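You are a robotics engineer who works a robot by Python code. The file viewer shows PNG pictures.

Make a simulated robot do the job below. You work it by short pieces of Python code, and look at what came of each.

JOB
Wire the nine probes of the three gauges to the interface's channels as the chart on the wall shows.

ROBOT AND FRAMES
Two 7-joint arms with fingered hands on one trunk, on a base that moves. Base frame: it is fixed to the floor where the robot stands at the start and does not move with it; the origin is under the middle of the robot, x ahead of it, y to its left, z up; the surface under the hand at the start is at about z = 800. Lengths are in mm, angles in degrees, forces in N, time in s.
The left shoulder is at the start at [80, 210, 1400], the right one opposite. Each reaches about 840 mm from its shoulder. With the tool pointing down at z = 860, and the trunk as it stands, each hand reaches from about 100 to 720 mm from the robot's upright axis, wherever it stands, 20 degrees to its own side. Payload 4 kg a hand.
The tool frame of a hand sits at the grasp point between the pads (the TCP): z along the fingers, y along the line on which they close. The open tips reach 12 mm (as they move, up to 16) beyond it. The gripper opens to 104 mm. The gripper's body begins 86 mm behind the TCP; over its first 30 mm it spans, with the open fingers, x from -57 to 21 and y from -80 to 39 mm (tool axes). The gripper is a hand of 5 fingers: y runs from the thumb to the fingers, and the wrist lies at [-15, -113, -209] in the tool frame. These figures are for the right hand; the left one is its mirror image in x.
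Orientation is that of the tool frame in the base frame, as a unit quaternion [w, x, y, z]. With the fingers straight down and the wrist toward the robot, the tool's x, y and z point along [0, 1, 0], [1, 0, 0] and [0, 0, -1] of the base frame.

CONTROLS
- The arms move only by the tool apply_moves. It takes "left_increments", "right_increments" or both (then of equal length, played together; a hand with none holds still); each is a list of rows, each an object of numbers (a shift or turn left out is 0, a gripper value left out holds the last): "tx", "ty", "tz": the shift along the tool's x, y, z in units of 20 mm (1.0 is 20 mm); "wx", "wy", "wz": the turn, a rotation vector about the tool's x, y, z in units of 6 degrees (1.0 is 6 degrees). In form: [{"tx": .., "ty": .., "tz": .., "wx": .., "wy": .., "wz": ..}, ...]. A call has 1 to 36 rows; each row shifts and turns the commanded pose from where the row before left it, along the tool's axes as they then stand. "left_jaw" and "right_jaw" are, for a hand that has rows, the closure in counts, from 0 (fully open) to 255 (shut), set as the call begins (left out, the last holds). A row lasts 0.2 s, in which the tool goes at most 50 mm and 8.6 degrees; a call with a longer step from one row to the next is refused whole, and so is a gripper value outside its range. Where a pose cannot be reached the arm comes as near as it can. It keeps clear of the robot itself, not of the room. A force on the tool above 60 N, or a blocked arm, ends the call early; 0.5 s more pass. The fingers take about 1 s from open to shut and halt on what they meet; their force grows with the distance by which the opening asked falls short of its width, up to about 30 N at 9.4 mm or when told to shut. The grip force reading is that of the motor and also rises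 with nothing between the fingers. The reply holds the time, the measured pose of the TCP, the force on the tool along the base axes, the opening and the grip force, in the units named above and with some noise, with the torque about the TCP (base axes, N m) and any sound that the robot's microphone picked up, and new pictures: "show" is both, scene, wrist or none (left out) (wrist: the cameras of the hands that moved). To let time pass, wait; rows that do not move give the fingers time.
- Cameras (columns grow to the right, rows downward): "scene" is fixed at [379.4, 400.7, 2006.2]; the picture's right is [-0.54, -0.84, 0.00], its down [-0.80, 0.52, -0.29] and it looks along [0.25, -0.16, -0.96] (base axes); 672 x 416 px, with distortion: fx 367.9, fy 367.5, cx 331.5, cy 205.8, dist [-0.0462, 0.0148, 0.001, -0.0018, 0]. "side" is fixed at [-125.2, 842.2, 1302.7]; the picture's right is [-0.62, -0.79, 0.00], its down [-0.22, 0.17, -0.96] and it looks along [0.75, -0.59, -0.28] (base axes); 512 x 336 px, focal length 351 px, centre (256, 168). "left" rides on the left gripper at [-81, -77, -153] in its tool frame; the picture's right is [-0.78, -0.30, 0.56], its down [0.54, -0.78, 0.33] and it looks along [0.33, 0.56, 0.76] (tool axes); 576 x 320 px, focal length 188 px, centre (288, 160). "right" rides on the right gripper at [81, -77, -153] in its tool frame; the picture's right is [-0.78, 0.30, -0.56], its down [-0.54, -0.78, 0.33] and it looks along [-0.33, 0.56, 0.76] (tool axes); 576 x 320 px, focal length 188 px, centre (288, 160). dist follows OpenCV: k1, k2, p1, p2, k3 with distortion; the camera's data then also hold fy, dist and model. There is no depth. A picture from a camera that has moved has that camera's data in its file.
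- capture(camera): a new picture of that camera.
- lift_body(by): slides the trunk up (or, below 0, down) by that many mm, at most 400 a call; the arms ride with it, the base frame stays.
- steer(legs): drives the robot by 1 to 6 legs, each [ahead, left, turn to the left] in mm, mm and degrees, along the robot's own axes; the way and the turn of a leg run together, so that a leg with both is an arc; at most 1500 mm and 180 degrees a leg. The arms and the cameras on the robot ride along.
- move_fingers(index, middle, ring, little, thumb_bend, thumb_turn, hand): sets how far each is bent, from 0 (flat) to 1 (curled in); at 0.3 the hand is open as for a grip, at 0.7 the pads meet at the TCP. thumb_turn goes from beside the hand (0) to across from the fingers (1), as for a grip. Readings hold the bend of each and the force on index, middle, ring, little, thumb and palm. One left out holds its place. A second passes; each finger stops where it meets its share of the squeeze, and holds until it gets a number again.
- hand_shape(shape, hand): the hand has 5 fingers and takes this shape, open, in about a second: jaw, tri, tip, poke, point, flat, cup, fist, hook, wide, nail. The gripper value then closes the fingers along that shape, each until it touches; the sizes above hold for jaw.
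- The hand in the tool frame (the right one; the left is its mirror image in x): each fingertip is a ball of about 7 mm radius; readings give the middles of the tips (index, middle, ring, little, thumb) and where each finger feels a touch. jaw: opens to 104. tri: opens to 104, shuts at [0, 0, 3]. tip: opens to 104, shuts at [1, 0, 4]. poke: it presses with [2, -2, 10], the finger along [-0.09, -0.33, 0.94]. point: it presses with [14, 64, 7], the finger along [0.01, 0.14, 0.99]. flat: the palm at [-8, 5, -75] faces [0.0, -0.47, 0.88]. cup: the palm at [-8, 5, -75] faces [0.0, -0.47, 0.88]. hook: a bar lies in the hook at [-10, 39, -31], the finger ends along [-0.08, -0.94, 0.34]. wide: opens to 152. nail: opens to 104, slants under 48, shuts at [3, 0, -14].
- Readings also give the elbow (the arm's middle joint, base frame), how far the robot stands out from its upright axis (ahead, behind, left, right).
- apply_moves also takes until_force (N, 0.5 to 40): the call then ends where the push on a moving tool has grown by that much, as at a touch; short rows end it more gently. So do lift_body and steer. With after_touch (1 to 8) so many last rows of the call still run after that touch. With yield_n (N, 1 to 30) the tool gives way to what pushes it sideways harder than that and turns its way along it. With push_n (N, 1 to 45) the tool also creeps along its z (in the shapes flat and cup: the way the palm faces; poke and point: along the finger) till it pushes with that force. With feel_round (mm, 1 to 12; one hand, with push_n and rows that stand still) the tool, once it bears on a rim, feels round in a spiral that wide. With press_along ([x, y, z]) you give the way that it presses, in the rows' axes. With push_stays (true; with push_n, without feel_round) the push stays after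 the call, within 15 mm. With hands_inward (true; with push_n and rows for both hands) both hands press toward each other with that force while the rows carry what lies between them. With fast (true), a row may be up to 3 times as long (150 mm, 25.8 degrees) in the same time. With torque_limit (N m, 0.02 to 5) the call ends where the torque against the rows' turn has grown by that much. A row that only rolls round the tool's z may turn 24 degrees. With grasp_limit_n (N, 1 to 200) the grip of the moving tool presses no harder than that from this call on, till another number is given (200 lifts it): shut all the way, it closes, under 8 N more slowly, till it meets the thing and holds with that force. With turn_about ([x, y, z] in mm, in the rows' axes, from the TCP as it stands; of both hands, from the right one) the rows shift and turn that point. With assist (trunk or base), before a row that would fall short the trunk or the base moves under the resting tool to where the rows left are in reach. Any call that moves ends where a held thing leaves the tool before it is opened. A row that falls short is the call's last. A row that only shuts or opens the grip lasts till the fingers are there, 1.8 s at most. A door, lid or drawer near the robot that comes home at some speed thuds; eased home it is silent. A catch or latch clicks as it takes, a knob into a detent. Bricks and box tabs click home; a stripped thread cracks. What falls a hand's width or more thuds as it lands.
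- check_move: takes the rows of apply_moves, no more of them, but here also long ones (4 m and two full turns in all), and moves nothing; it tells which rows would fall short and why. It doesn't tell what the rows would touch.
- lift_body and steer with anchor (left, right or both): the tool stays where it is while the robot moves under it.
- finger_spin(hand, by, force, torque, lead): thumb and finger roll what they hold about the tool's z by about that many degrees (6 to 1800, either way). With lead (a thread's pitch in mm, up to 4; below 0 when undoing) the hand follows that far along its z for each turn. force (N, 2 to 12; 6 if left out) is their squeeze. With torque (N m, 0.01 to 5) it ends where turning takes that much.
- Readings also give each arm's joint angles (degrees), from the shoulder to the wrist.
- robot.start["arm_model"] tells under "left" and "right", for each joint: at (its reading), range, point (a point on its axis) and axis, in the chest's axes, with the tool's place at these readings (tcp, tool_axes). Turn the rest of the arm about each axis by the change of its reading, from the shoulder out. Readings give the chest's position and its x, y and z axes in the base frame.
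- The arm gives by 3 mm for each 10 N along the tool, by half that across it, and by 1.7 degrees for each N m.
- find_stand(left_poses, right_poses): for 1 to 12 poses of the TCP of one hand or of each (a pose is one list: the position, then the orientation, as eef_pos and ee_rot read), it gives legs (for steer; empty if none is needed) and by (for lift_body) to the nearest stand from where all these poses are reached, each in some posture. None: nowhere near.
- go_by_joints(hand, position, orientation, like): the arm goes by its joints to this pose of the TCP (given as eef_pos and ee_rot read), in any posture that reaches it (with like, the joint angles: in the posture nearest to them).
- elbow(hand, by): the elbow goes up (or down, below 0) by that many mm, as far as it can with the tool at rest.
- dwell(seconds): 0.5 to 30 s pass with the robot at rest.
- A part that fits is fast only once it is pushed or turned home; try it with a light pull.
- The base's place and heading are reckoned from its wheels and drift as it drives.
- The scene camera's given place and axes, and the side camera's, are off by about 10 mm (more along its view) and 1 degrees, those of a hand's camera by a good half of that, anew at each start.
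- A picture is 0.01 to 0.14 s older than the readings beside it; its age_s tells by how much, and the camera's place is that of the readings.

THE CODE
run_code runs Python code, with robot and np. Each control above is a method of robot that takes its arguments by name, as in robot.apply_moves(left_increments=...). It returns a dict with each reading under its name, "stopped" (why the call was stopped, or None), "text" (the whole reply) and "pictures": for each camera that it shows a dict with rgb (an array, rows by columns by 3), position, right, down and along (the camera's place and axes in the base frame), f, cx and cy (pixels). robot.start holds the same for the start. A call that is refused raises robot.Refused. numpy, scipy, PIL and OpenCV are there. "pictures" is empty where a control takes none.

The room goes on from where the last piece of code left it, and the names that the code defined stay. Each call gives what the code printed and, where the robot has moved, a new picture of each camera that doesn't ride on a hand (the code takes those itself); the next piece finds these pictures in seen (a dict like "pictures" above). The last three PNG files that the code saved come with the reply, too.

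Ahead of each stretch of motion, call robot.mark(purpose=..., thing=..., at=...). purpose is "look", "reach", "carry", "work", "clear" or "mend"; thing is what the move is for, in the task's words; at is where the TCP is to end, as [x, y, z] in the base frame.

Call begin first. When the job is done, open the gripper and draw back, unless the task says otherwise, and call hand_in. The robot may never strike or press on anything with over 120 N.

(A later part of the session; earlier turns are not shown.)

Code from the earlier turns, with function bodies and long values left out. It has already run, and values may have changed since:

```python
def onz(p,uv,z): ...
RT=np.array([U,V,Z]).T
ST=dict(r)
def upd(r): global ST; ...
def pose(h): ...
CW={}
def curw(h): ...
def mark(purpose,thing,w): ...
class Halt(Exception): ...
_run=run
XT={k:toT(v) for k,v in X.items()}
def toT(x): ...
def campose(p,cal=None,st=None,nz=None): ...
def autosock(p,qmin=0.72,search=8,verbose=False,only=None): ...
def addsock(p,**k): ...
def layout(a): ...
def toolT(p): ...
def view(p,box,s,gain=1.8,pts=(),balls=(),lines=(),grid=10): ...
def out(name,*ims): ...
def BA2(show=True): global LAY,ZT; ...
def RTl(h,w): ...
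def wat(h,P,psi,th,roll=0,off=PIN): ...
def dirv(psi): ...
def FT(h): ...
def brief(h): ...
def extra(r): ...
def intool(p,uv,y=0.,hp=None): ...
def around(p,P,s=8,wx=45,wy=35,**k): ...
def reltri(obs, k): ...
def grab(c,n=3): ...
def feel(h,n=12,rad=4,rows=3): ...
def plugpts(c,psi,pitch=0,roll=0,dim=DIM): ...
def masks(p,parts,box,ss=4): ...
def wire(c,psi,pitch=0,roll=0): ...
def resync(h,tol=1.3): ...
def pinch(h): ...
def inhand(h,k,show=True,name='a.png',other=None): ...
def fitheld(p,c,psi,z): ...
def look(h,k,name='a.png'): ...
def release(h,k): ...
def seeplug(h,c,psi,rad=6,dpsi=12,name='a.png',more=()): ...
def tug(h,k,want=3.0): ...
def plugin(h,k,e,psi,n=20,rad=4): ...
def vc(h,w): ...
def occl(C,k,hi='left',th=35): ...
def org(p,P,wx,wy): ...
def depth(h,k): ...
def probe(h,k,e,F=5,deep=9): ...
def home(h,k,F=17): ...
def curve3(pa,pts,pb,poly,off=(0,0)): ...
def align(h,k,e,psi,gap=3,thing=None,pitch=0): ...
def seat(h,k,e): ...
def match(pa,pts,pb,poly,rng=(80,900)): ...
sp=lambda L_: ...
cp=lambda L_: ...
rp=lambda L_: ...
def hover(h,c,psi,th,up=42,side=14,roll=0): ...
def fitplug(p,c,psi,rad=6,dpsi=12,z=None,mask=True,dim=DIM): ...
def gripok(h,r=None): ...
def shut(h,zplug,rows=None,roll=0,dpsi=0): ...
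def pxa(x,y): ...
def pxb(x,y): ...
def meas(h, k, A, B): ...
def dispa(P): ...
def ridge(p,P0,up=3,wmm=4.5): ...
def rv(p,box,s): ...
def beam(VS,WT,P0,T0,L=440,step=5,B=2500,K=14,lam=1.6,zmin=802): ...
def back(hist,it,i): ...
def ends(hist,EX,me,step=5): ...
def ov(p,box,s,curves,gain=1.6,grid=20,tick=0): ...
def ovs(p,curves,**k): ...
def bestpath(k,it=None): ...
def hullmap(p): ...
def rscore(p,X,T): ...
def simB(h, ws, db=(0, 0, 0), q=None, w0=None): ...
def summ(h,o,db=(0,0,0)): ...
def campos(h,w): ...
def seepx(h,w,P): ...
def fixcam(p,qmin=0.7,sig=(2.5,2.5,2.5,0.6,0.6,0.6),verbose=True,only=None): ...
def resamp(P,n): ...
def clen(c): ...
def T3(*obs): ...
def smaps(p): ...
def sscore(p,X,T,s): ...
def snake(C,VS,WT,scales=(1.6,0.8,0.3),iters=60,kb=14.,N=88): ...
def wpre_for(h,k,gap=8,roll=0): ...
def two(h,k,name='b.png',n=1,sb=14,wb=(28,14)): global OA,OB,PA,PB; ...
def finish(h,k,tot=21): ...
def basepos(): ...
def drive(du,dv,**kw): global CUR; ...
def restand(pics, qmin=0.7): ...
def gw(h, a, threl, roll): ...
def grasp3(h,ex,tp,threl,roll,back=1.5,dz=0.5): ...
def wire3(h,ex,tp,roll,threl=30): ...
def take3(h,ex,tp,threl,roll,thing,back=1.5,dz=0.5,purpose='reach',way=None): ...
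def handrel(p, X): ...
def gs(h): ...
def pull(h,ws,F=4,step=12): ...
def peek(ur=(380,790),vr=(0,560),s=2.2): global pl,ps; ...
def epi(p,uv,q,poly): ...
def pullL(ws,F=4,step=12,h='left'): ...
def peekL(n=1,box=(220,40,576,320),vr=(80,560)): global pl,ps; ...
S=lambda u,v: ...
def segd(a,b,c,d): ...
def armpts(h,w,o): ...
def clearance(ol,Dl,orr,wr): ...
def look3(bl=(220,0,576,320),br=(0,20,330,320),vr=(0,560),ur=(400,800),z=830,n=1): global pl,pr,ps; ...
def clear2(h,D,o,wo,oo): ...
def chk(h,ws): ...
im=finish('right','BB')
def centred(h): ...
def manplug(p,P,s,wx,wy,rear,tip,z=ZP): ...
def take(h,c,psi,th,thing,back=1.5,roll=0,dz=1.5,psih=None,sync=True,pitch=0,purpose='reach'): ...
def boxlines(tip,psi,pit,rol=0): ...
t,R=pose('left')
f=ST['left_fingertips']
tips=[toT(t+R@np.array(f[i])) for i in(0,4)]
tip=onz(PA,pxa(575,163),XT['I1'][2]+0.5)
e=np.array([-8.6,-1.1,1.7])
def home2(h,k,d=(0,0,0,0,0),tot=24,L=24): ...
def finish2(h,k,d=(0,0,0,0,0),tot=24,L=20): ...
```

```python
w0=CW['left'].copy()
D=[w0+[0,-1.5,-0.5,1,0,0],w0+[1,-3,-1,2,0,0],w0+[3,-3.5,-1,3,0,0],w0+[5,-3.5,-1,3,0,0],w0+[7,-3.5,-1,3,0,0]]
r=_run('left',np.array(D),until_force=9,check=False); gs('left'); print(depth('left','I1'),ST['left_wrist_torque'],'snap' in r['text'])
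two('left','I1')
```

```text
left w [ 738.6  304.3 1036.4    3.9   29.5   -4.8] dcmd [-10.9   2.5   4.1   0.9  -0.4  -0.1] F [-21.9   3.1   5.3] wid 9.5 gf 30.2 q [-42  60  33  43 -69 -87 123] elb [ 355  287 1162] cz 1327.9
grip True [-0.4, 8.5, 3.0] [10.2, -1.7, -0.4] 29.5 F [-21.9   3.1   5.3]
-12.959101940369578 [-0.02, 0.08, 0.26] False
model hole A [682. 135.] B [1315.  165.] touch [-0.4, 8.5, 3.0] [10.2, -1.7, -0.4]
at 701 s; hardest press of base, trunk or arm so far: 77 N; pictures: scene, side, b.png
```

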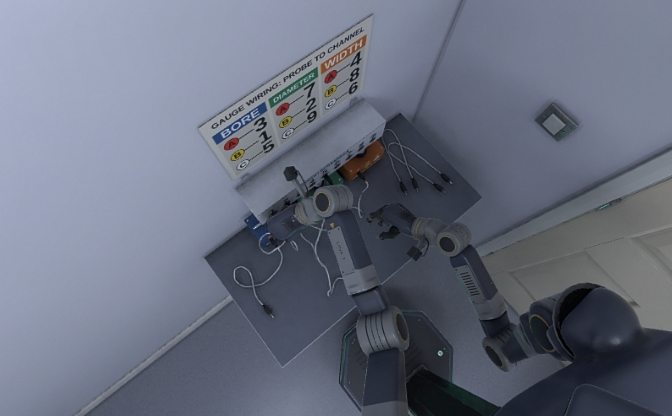

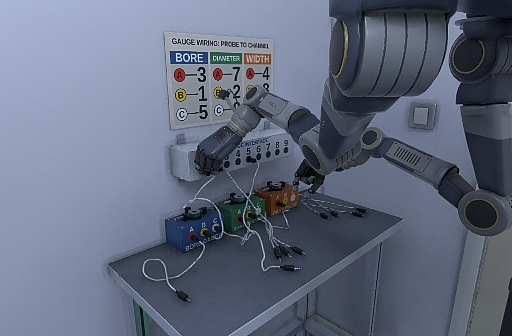

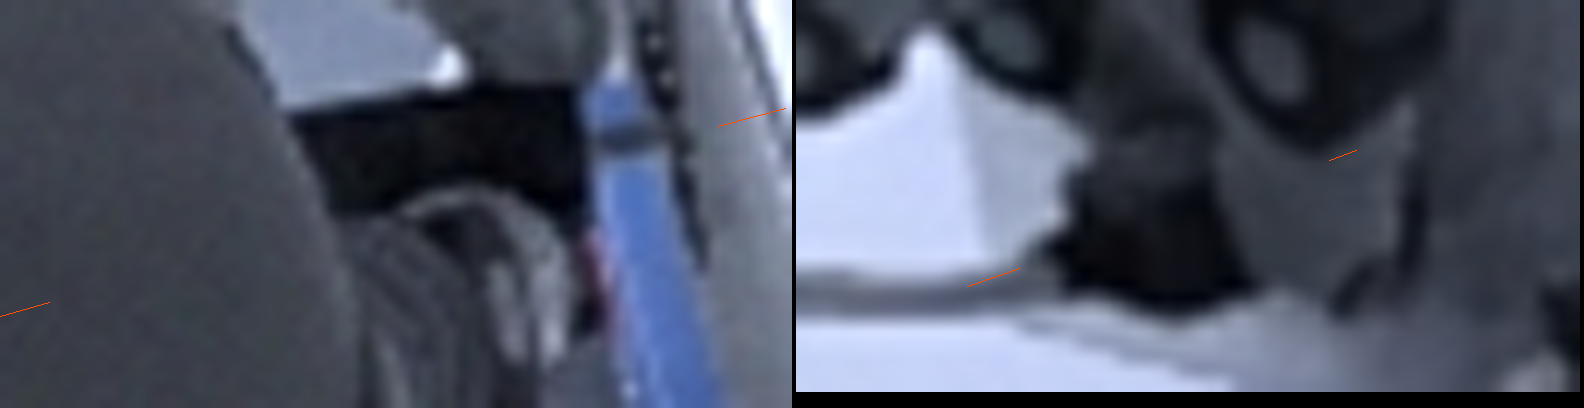

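```python
w0=CW['left'].copy(); wm=curw('left'); mark('mend',"grip the plug in channel 1 anew",wm-[14,0,0,0,0,0])
r=_run('left',np.array([w0+[-7,1.5,1.5,0,0,0],w0+[-14,3,2.5,0,0,0]]),check=False); print(FT('left'))
OFFL=np.array([-0.7,0,3.1])
wr=wat('left',XT['I1']+[-23.5,0,0.3],10,46,-4,off=OFFL); w1=CW['left'].copy()
r=_run('left',np.array([w1,w1+(wr-w1)*0.1,w1+(wr-w1)*0.45,w1+(wr-w1)*0.8,wr]),jaw=198)
two('left','I1')
t,R=pose('left'); f=ST['left_fingertips']; print('tips',[toT(t+R@np.array(f[i]))-XT['I1'] for i in(0,4)])
```

```text
left w [ 735.2  304.  1036.2    3.2   30.    -5.2] dcmd [-0.3 -0.9  1.4  0.2  0.  -0.4] F [-1.3  0.6  2.1] wid 9.1 gf 29.8 q [-43  57  33  48 -68 -88 121] elb [ 339  287 1148] cz 1327.7
[-1.3  0.6  2.1]
left w [ 719.9  306.  1032.7   10.1   45.9   -4.3] dcmd [-1.3  1.8  0.7  0.1 -0.1 -0.3] F [-0.4 -0.4 -0.2] wid 25.7 gf 0.1 q [-48  49  29  52 -74 -86 141] elb [ 308  295 1118] cz 1327.7
model hole A [677. 208.] B [1322.  160.] touch [-0.4, 9.1, 2.7] [7.2, -3.2, 1.2]
tips [array([-27.7,  20.8,  -0.8]), array([-21.7, -16.8,   2. ])]
at 705 s; hardest press of base, trunk or arm so far: 77 N; pictures: scene, side, b.png
```

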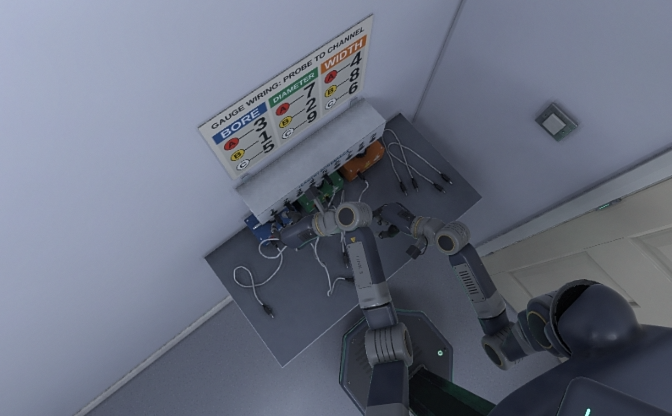

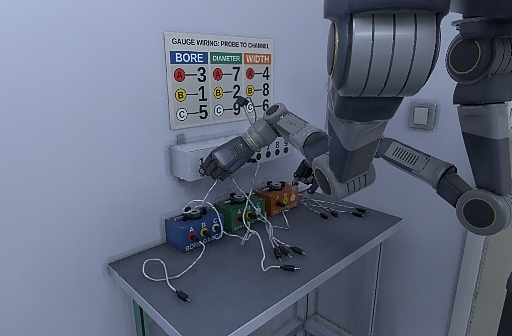

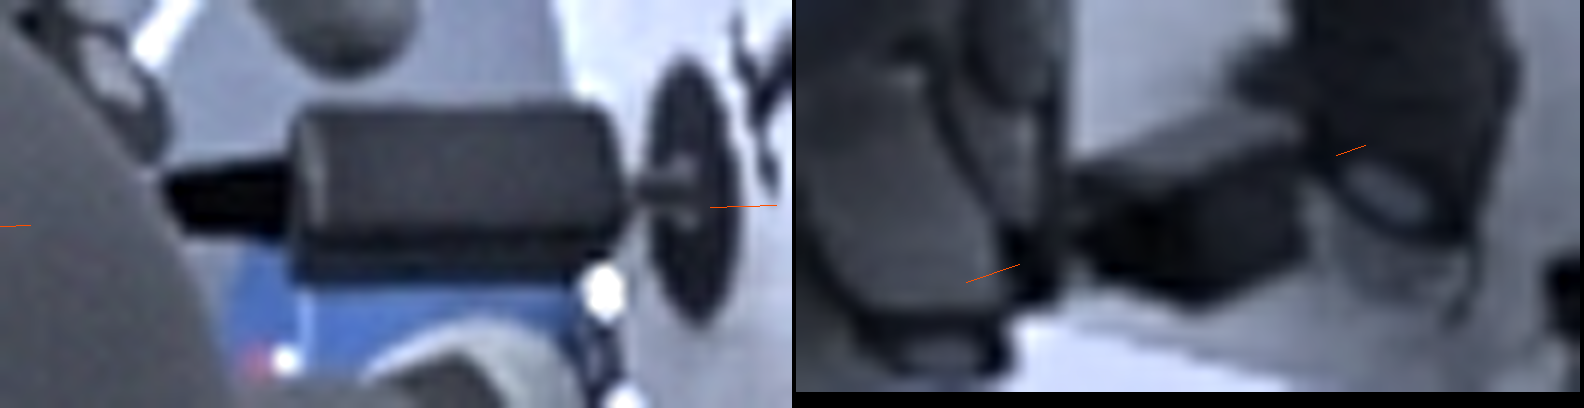

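```python
shut('left',XT['I1'][2]); centred('left'); brief('left')
mark('work',"plug into channel 1",CW['left']+[10,0,0,0,0,0])
im=finish2('left','I1',(-0.5,-0.5,0,0,0),tot=25,L=24); out('a.png',im)
```

```text
grip 6.7 [27.9, 0.0, 0.1, 0.0, 28.9, 0.0] [[-1.3, 8.5, 2.4], None, None, None, [0.7, -6.6, 2.9]] [ 0.2 -0.3  0.3]
{'th': 46.051289186360734, 'dz': 0.9828796927704389, 'roll': 0, 'dpsi': 0} [ 722.5  306.7 1031.1]
pinch middle [-0.3  1.   2.6]
left w [ 720.1  305.6 1032.8    9.9   46.1   -4.4] dcmd [-1.1  1.5  0.8 -0.1  0.1 -0.4] F [ 0.2 -0.3  0.3] wid 6.7 gf 30.1 q [-48  49  29  52 -74 -86 141] elb [ 308  295 1118] cz 1327.7
left w [ 732.2  303.3 1035.7   10.7   45.7   -4.3] dcmd [-12.5  -0.3   4.2   0.7  -0.3  -0.3] F [-19.9  -0.6   5.3] wid 6.4 gf 29.8 q [-46  53  28  46 -75 -85 143] elb [ 323  292 1132] cz 1327.7
home: pinch at -16.4 F [-19.9  -0.6   5.3] [[0.2, 8.1, 3.5], None, None, None, [8.0, -3.3, 1.0]]
model hole A [677. 200.] B [1315.  155.] touch [0.2, 8.1, 3.5] [8.0, -3.3, 1.0]
Traceback (most recent call last):
  File "code241", line 3, in <module>
    im=finish2('left','I1',(-0.5,-0.5,0,0,0),tot=25,L=24); out('a.png',im)
  File "code238", line 7, in finish2
    if not home2(h,k,d,tot,L): two(h,k); raise Halt('no snap')
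                                         ^^^^^^^^^^^^^^^^^^^^^
Halt: no snap
at 711 s; hardest press of base, trunk or arm so far: 77 N; pictures: scene, side, b.png
```

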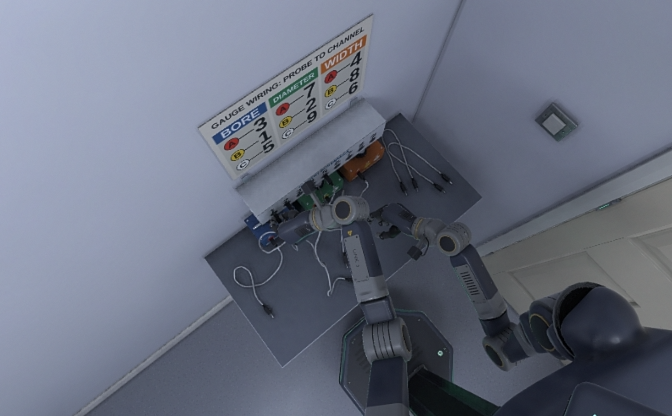

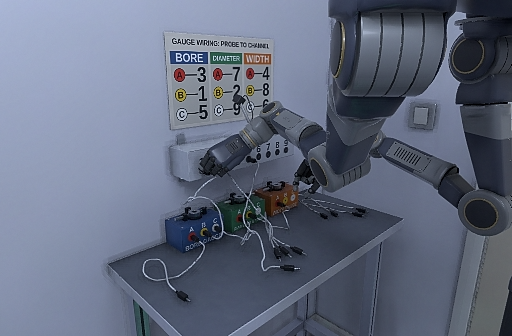

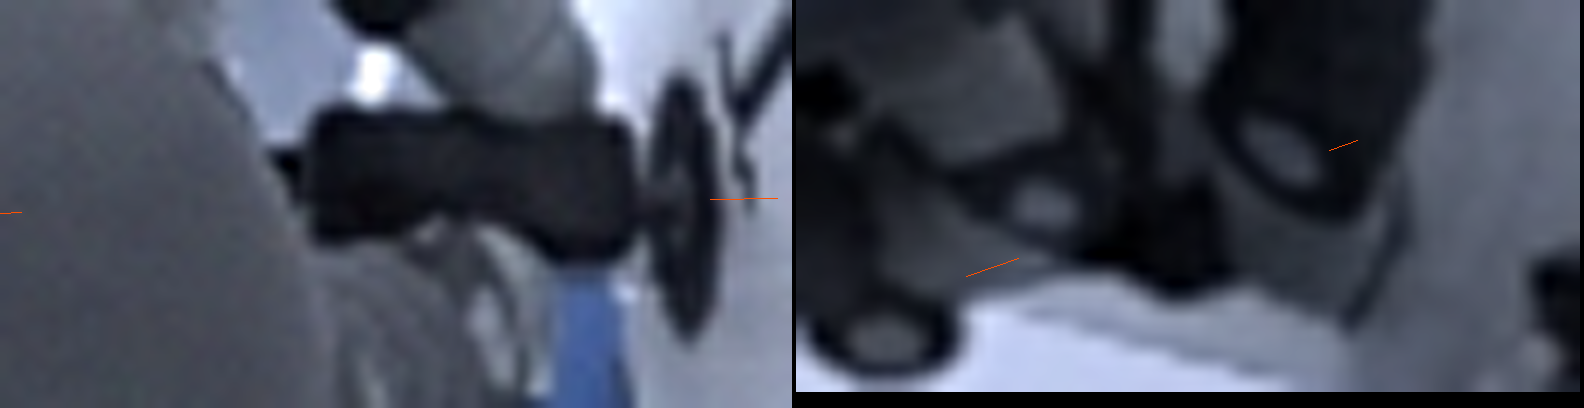

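```python
w0=CW['left'].copy()
D=[w0+[0.5,-0.5,-1.5,0,0,0],w0+[2,-1,-3,0,0,0],w0+[4,-1.5,-4,0,0,0],w0+[6,-1.5,-4.5,0,0,0],w0+[8,-1.5,-5,0,0,0]]
r=_run('left',np.array(D),until_force=10,check=False); gs('left'); print(depth('left','I1'),ST['left_wrist_torque'],'snap' in r['text'])
two('left','I1')
```

```text
left w [ 739.   303.4 1033.8   11.1   45.7   -4. ] dcmd [-13.7   1.3   7.3   1.1  -0.3  -0. ] F [-23.6   1.3   8.7] wid 6.4 gf 30.1 q [-44  55  28  42 -75 -85 145] elb [ 330  294 1138] cz 1327.8
grip True [-0.1, 9.2, 5.0] [10.5, -2.7, -0.2] 34.1 F [-23.6   1.3   8.7]
-10.581595636978363 [-0.01, 0.16, 0.34] False
model hole A [684. 204.] B [1318.  158.] touch [-0.1, 9.2, 5.0] [10.5, -2.7, -0.2]
at 715 s; hardest press of base, trunk or arm so far: 77 N; pictures: scene, side, b.png
```

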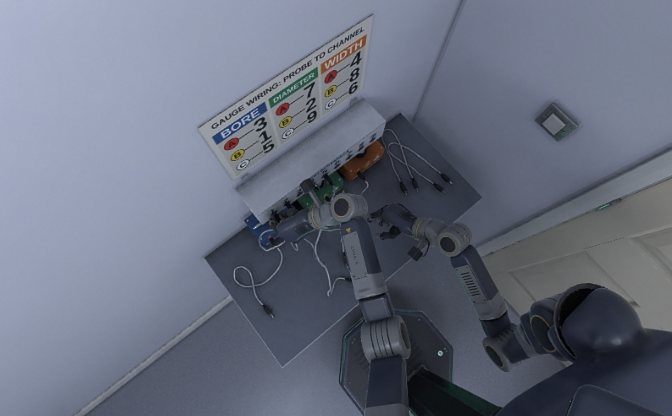

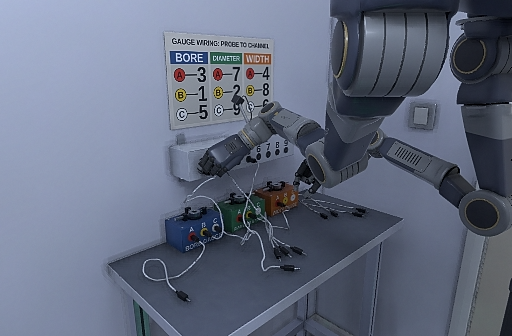

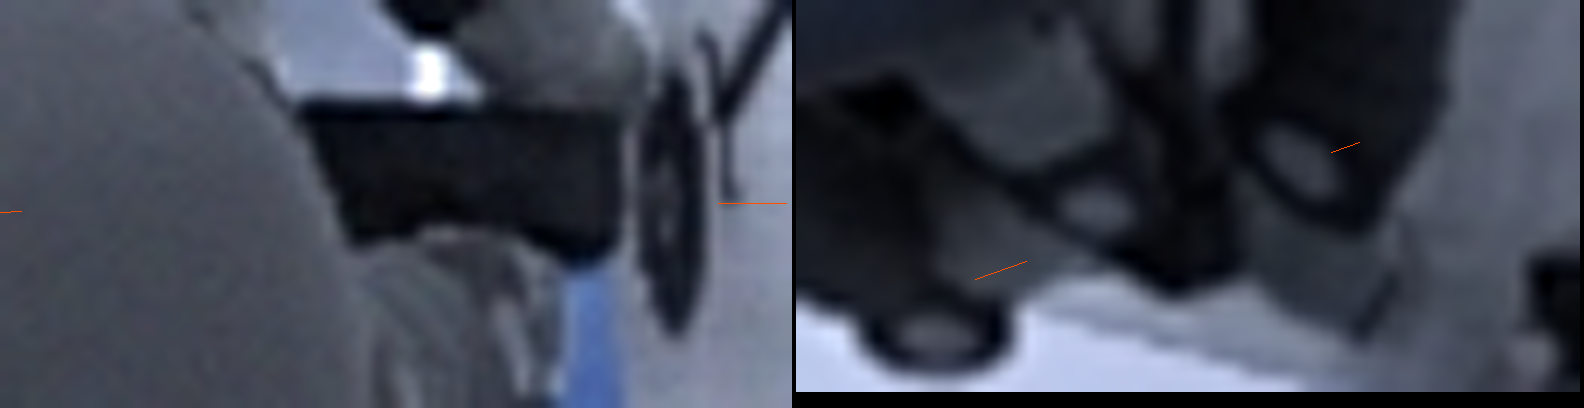

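```python
print(ST['left_bend'],ST['left_fingertips'])
w0=CW['left'].copy(); wm=curw('left'); mark('mend',"grip the plug in channel 1 anew",wm-[16,0,0,0,0,0])
r=_run('left',np.array([w0+[-8,0.5,4,0,0,0],w0+[-17,1.5,6.5,0,0,0]]),check=False); print(FT('left'))
wr=wat('left',XT['I1']+[-22.5,1.3,0.0],0,16,-2,off=OFFL); w1=CW['left'].copy()
r=_run('left',np.array([w1]+[w1+(wr-w1)*np.array([min(1,s*1.8)]*3+[s]*3) for s in(0.08,0.27,0.47,0.67,0.86,1)]),jaw=198)
two('left','I1')
t,R=pose('left'); f=ST['left_fingertips']; print('tips',[toT(t+R@np.array(f[i]))-XT['I1'] for i in(0,4)],ST['left_bend'])
```

```text
[0.66, 1.0, 1.0, 1.0, 0.68, 1.0] [[-1.8, 10.6, 4.2], [8.7, -3.6, -57.9], [25.4, -4.8, -65.1], [37.6, -5.9, -70.2], [12.0, -6.1, 0.5]]
left w [ 737.   304.2 1034.4   10.2   46.1   -4.4] dcmd [ 1.3  0.6  1.4  0.2  0.1 -0.4] F [ 2.7 -2.4  0.1] wid 5.4 gf 30.1 q [-46  52  28  48 -74 -85 143] elb [ 323  293 1129] cz 1326.7
[ 2.7 -2.4  0.1]
left w [ 721.3  307.7 1034.2   -0.2   16.    -2.1] dcmd [-2.1  1.9  1.3 -0.2  0.  -0.1] F [-0.6  0.3  0.5] wid 22.9 gf 0.0 q [-40  64  34  40 -69 -94 110] elb [ 363  289 1182] cz 1328.3
model hole A [675.  89.] B [1315.  159.] touch [-0.3, 6.6, 3.9] [8.9, -3.1, -0.1]
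tips [array([-25.5,  22.4,  -1. ]), array([-25.8, -16.8,   2.3])] [0.6, 0.93, 0.95, 0.96, 0.61, 1.0]
at 720 s; hardest press of base, trunk or arm so far: 77 N; pictures: scene, side, b.png
```

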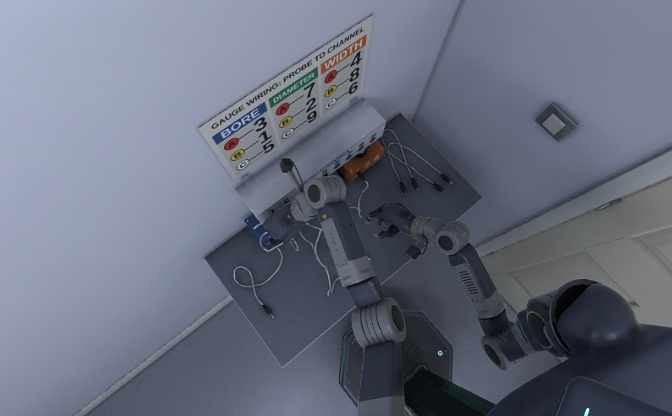

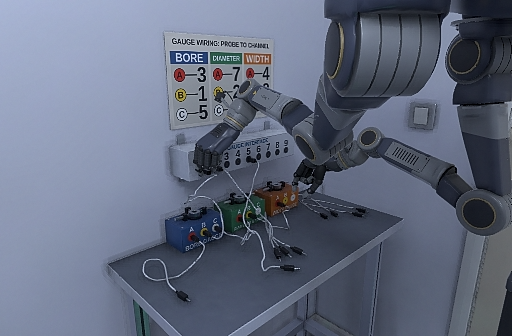

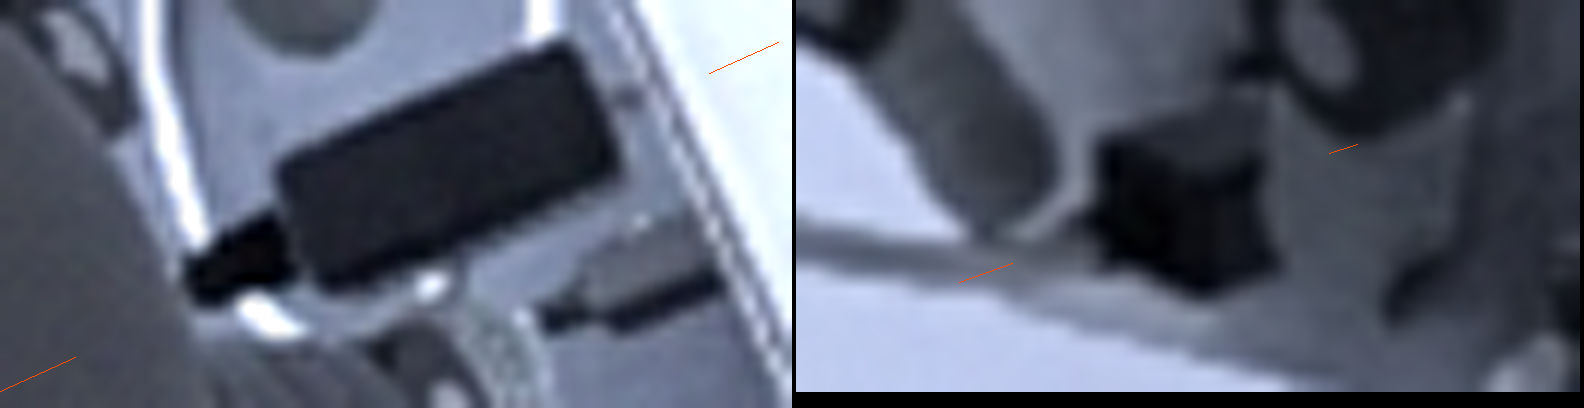

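```python
shut('left',XT['I1'][2]); centred('left'); brief('left'); print(ST['left_fingertips'],ST['left_wrist_torque'])
mark('work',"plug into channel 1",CW['left']+[10,0,0,0,0,0])
r=upd(robot.move_fingers(index=0.85,thumb_bend=0.85,thumb_turn=0.92,hand='left')); extra(r); brief('left')
print(ST['left_bend'],ST['left_fingertips'],ST['left_finger forces'],r.get('left_touch'),ST['left_wrist_torque'])
two('left','I1')
```

```text
grip 5.3 [29.0, 0.1, 0.1, 0.1, 29.3, 0.1] [[-0.2, 4.5, 3.8], None, None, None, [-0.3, -8.1, 1.5]] [2.2 0.1 0.1]
{'th': 16.249986767182726, 'dz': 2.0369724272841268, 'roll': 0, 'dpsi': 0} [ 723.1  306.2 1032.1]
pinch middle [-0.2 -1.8  2.6]
left w [ 722.2  307.8 1034.7   -0.    16.2   -2.1] dcmd [-1.2  2.   1.8 -0.   0.2 -0.1] F [2.2 0.1 0.1] wid 5.3 gf 29.8 q [-40  64  34  40 -69 -94 110] elb [ 363  289 1182] cz 1328.3
[[-1.2, 9.1, 4.2], [8.5, -2.9, -58.3], [23.8, -5.9, -64.7], [36.1, -6.0, -70.3], [1.2, -11.6, 1.6]] [0.0, 0.02, -0.01]
left w [ 719.3  305.5 1035.1   -0.4   15.9   -2. ] dcmd [-4.  -0.4  2.2 -0.4 -0.1 -0. ] F [-5.3 -3.9 -0.8] wid 8.6 gf 9.0 q [-40  63  34  40 -68 -94 110] elb [ 361  283 1181] cz 1328.0
[0.66, 1.0, 1.0, 1.0, 0.69, 0.95] [[-5.9, 12.9, 4.8], [8.6, -2.5, -58.7], [25.2, -6.2, -64.5], [36.8, -4.7, -70.7], [-13.7, -11.3, 2.8]] [7.3, 0.0, 0.1, 0.0, 11.0, 0.0] [[-6.8, 7.8, 3.5], None, None, None, [-12.9, -5.6, 3.5]] [-0.02, 0.0, -0.12]
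model hole A [671.  92.] B [1320.  156.] touch [-6.8, 7.8, 3.5] [-12.9, -5.6, 3.5]
at 723 s; hardest press of base, trunk or arm so far: 77 N; pictures: scene, side, b.png
```

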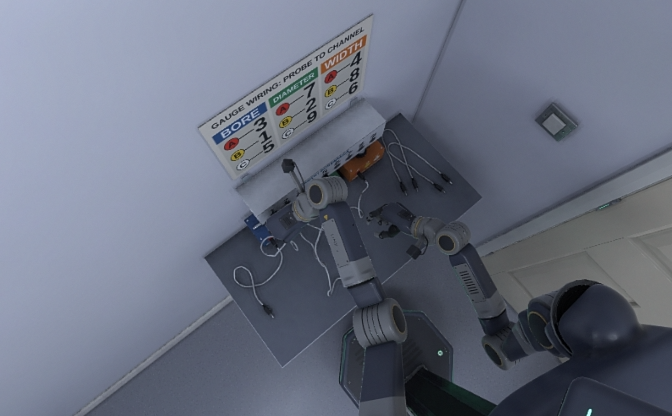

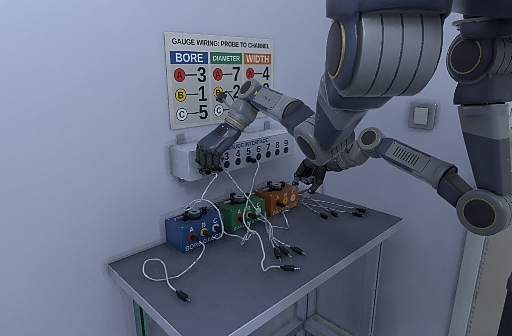

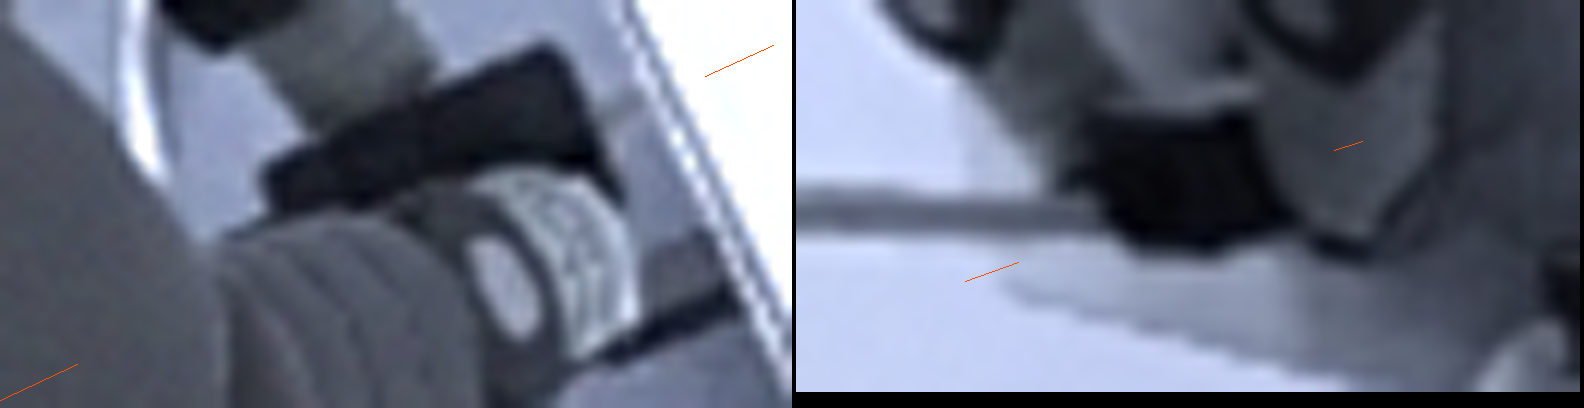

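```python
w1=CW['left'].copy(); mark('mend',"grip the plug in channel 1 anew",w1-[14,0,0,0,0,0])
d=np.array([-14.5,-2.0,-1.8,0,0,0])
r=_run('left',np.array([w1,w1,w1+d*0.3,w1+d*0.75,w1+d]),jaw=205)
two('left','I1')
t,R=pose('left'); f=ST['left_fingertips']; tips=[toT(t+R@np.array(f[i])) for i in(0,4)]; print('tips',[x-XT['I1'] for x in tips],ST['left_bend'],f)
fixcam(PB); P=XT['I1']+[-34,0,0]
out('a.png',around(PA,P,11,36,24,gain=2.6,grid=0,balls=[(x,7) for x in tips]),around(PB,P,16,24,16,gain=2.2,grid=0,balls=[(x,7) for x in tips],lines=[[XT['I1'],XT['I1']-[45,0,0]]]))
```

```text
left w [ 707.   305.8 1031.5   -0.    16.1   -2.1] dcmd [-1.9  1.9  0.4 -0.   0.1 -0.1] F [1.  0.6 0.1] wid 20.7 gf 0.0 q [-42  61  34  45 -68 -96 109] elb [ 349  284 1168] cz 1326.8
model hole A [672.  86.] B [1325.  156.] touch [-6.8, 7.8, 3.5] [-12.9, -5.6, 3.5]
tips [array([-39.1,  17.9,  -3.3]), array([-39.3, -16.6,  -1.3])] [0.62, 0.93, 0.95, 0.96, 0.62, 1.0] [[-0.1, 16.8, 4.3], [9.2, -4.2, -47.1], [24.4, -7.0, -55.2], [36.5, -8.7, -60.9], [-0.1, -17.8, 3.5]]
right 8 nz [-0.  -0.5  0.5  0.1  0.1  0.1] rms 0.09
at 725 s; hardest press of base, trunk or arm so far: 77 N; pictures: scene, side, b.png, a.png
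```

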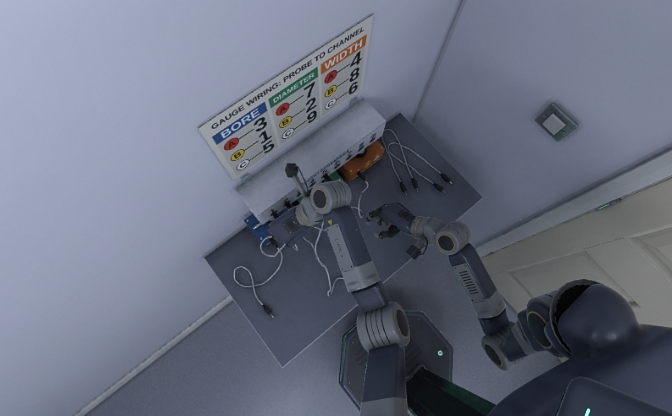

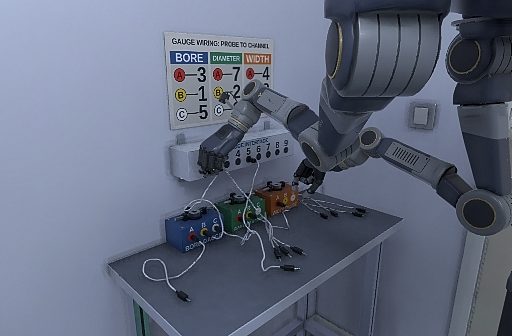

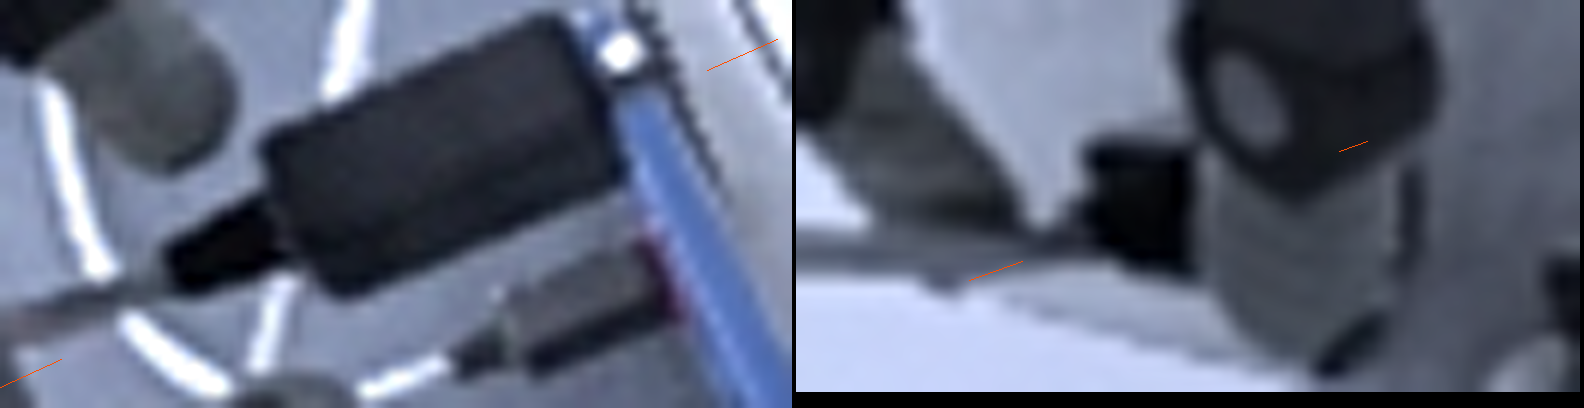

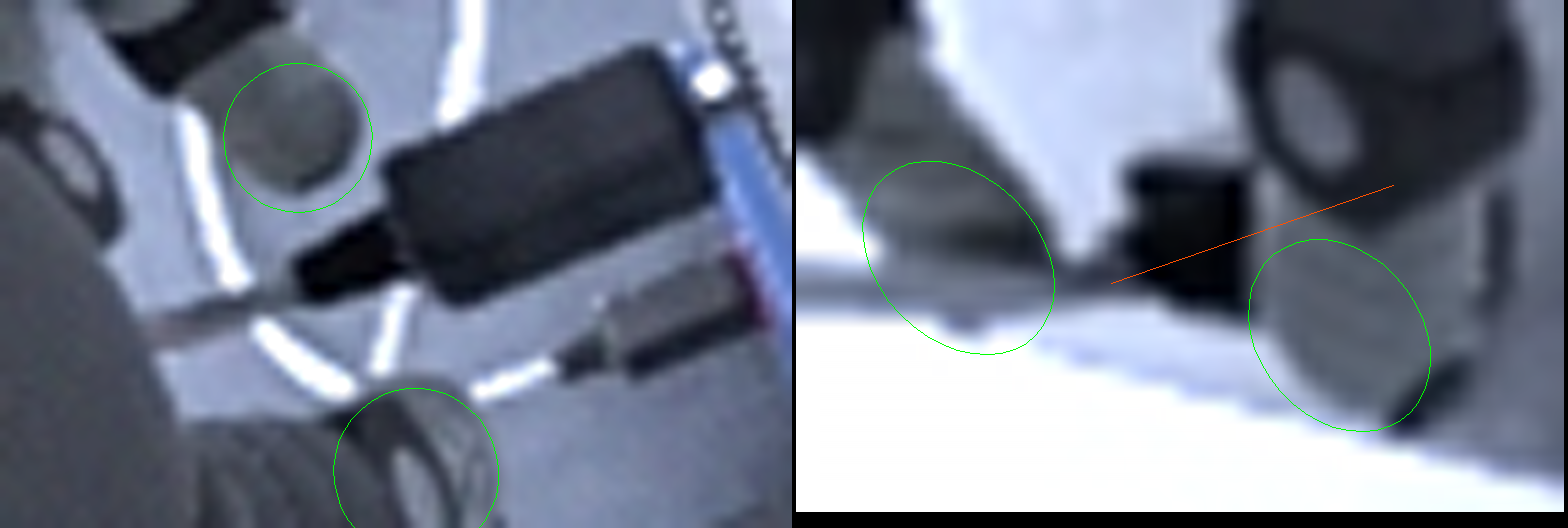

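```python
w1=CW['left'].copy(); d=np.array([0,1.5,3.8,0,0,0])
r=_run('left',np.array([w1+d]))
r=upd(robot.apply_moves(left_increments=[dict(tx=0.)]*4,left_jaw=255,grasp_limit_n=12)); extra(r); brief('left')
print(ST['left_fingertips'],ST['left_finger forces'],r.get('left_touch'),ST['left_wrist_torque'])
def Mpin(h,k,F=None):
    F=FT(h); tq=np.array(ST[h+'_wrist_torque'])@RT*1000; r=curw(h)[:3]-(XT[k]+[4,0,0]); return np.round(tq+np.cross(r,F))
print(Mpin('left','I1')); two('left','I1')
```

```text
left w [ 706.4  306.3 1036.5   -0.1   16.1   -2.1] dcmd [-2.4  1.   1.6 -0.1  0.1 -0.1] F [ 0.1  0.6 -0.1] wid 20.7 gf 0.1 q [-42  61  34  46 -68 -96 108] elb [ 350  285 1168] cz 1326.8
left w [ 706.3  305.8 1036.5   -0.    16.1   -2.1] dcmd [-2.6  0.5  1.6 -0.   0.1 -0.1] F [-3.1  0.2  0.7] wid 0.0 gf 9.0 q [-42  61  34  46 -68 -96 108] elb [ 350  283 1168] cz 1326.8
[[-2.0, 3.8, 3.8], [8.8, -4.1, -52.8], [25.3, -7.4, -60.4], [35.9, -8.6, -66.4], [0.0, -3.4, 4.4]] [5.7, 0.0, 0.2, 0.0, 0.0, 0.0] [[-3.9, 2.1, 5.0], None, None, None, None] [-0.02, 0.01, 0.03]
[-19.  24.  24.]
model hole A [672.  86.] B [1312.  158.] touch [-3.9, 2.1, 5.0] None
at 727 s; hardest press of base, trunk or arm so far: 77 N; pictures: scene, side, b.png
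```

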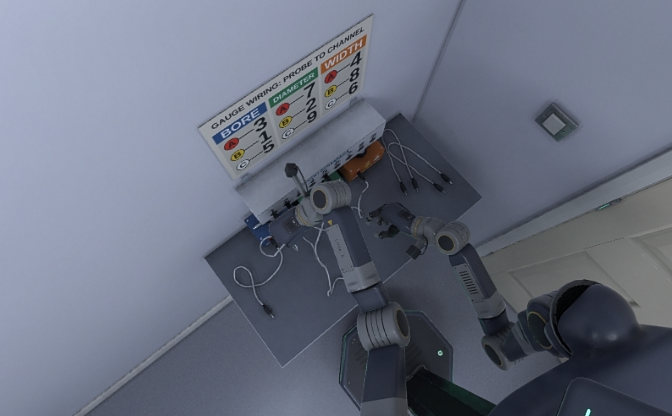

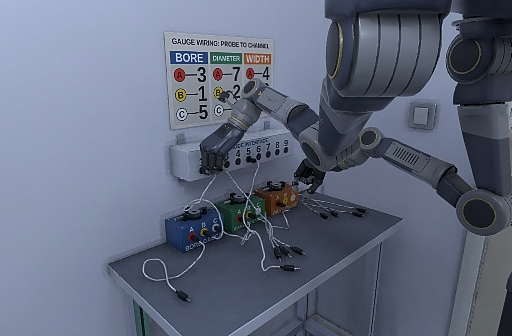

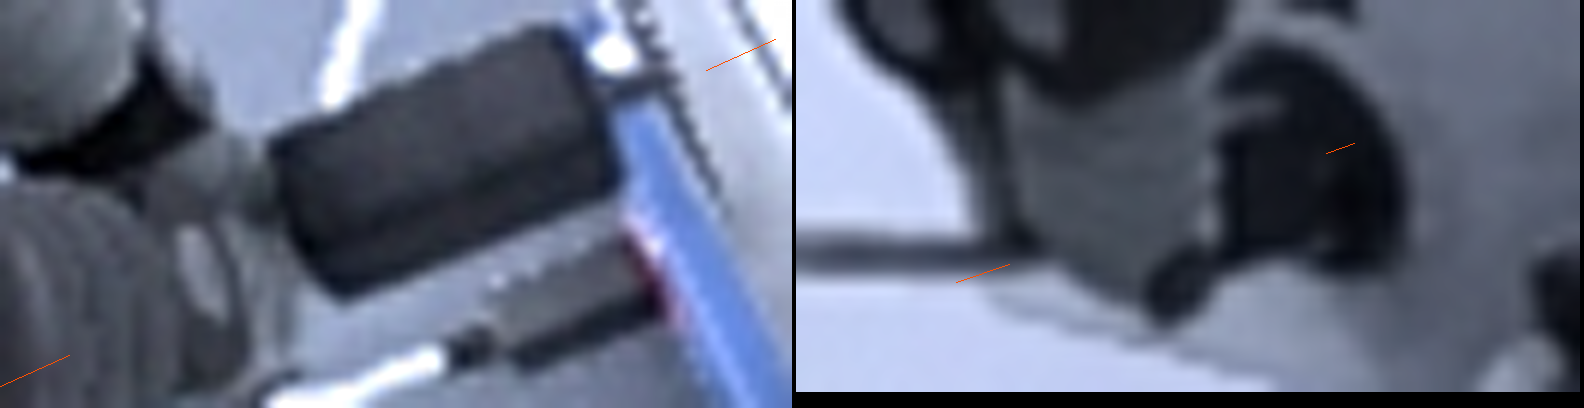

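```python
w0=CW['left'].copy(); mark('work',"plug into channel 1",w0+[10,0,0,0,0,0])
D=[w0+[x,-0.6*min(1,x/4),-2.0*min(1,x/6),0,0,0] for x in np.arange(2,23,2.)]
r=_run('left',np.array(D),until_force=19,check=False); print(ST['left_fingertips'],ST['left_finger forces'],r.get('left_touch'),Mpin('left','I1'),depth('left','I1'),'snap' in r['text'])
two('left','I1')
```

```text
> heard: snap
   > stopped in row 9 (left hand): the force on the tool changed by as much as was asked; the commanded pose now lies on the row's line, as far along as the tool got
left w [ 711.2  305.3 1034.5    0.3   15.4   -2.3] dcmd [0. 0. 0. 0. 0. 0.] F [-8.4  0.2  3.1] wid 0.0 gf 12.2 q [-41  63  34  41 -68 -96 110] elb [ 360  285 1178] cz 1327.6
[[-2.0, 3.8, 3.8], [8.6, -2.4, -58.1], [24.1, -5.0, -65.2], [37.1, -6.1, -70.9], [1.3, -3.2, 4.5]] [16.6, 0.1, 0.1, 0.0, 0.0, 0.0] [[-3.4, 1.0, 3.6], None, None, None, None] [-17. 100.  51.] -34.786895672093465 True
model hole A [668.  84.] B [1319.  161.] touch [-3.4, 1.0, 3.6] None
at 730 s; hardest press of base, trunk or arm so far: 77 N; pictures: scene, side, b.png
```

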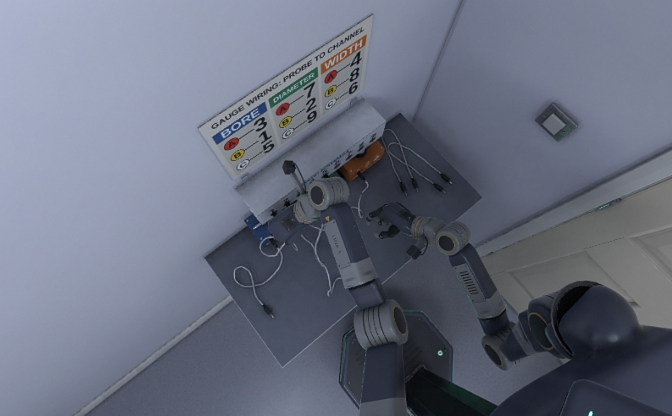

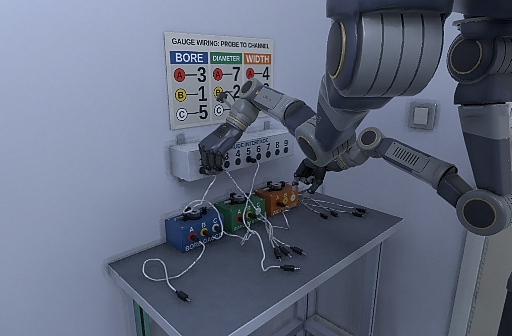

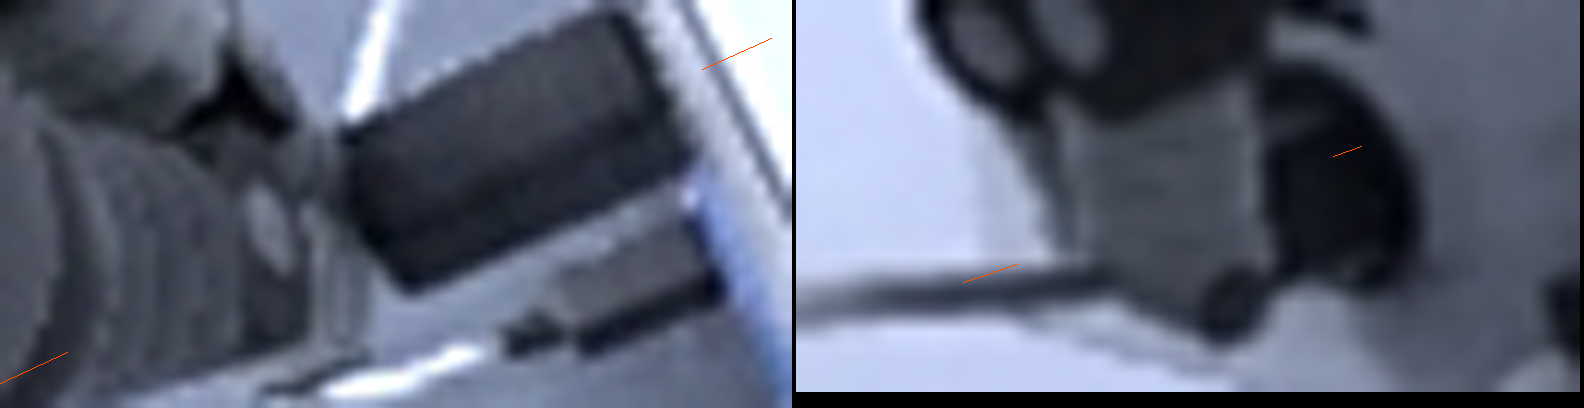

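```python
w1=CW['left'].copy(); mark('work',"light pull on the plug in channel 1",w1+[17,0,0,0,0,0])
r=_run('left',np.array([w1+[-4,0,0,0,0,0],w1+[-4,0,0,0,0,0],w1+[2,0,0,0,0,0],w1+[11,0,0,0,0,0],w1+[16,0,0,0,0,0]]),jaw=200,grasp_limit_n=200)
shut('left',XT['I1'][2]); centred('left'); tug('left','I1',want=4); release('left','I1')
look3(bl=(0,0,576,320),br=(0,0,330,320),vr=(100,700),ur=(380,800))
```

```text
left w [ 731.   305.6 1034.3   -0.1   16.    -2.2] dcmd [ 3.8  0.3 -0.2 -0.5  0.6  0.1] F [ 1.   0.8 -0.6] wid 22.3 gf 0.1 q [-38  66  33  35 -68 -94 112] elb [ 377  288 1186] cz 1327.5
grip 6.3 [27.7, 0.0, 0.0, 0.1, 27.2, 0.0] [[-0.8, 6.7, 4.4], None, None, None, [0.4, -6.1, 2.7]] [-0.8  0.5 -0.7]
{'th': 16.00476254035405, 'dz': 0.856732295081656, 'roll': 0, 'dpsi': 0} [ 732.3  305.8 1030.9]
pinch middle [-0.2  0.3  3.6]
left w [ 730.7  305.6 1034.3   -0.1   16.1   -2.1] dcmd [ 6.3  0.2 -0.2 -0.4  0.7  0.3] F [ 3.4  1.3 -0.1] wid 6.3 gf 30.3 q [-39  65  33  36 -68 -94 112] elb [ 373  289 1186] cz 1327.7
tug 2.8 F 3.4 moved -0.4
released 27.8 [-0.2 -0.4 -0.6] None
at 737 s; hardest press of base, trunk or arm so far: 77 N; pictures: scene, side, a.png, b.png, c.png
```

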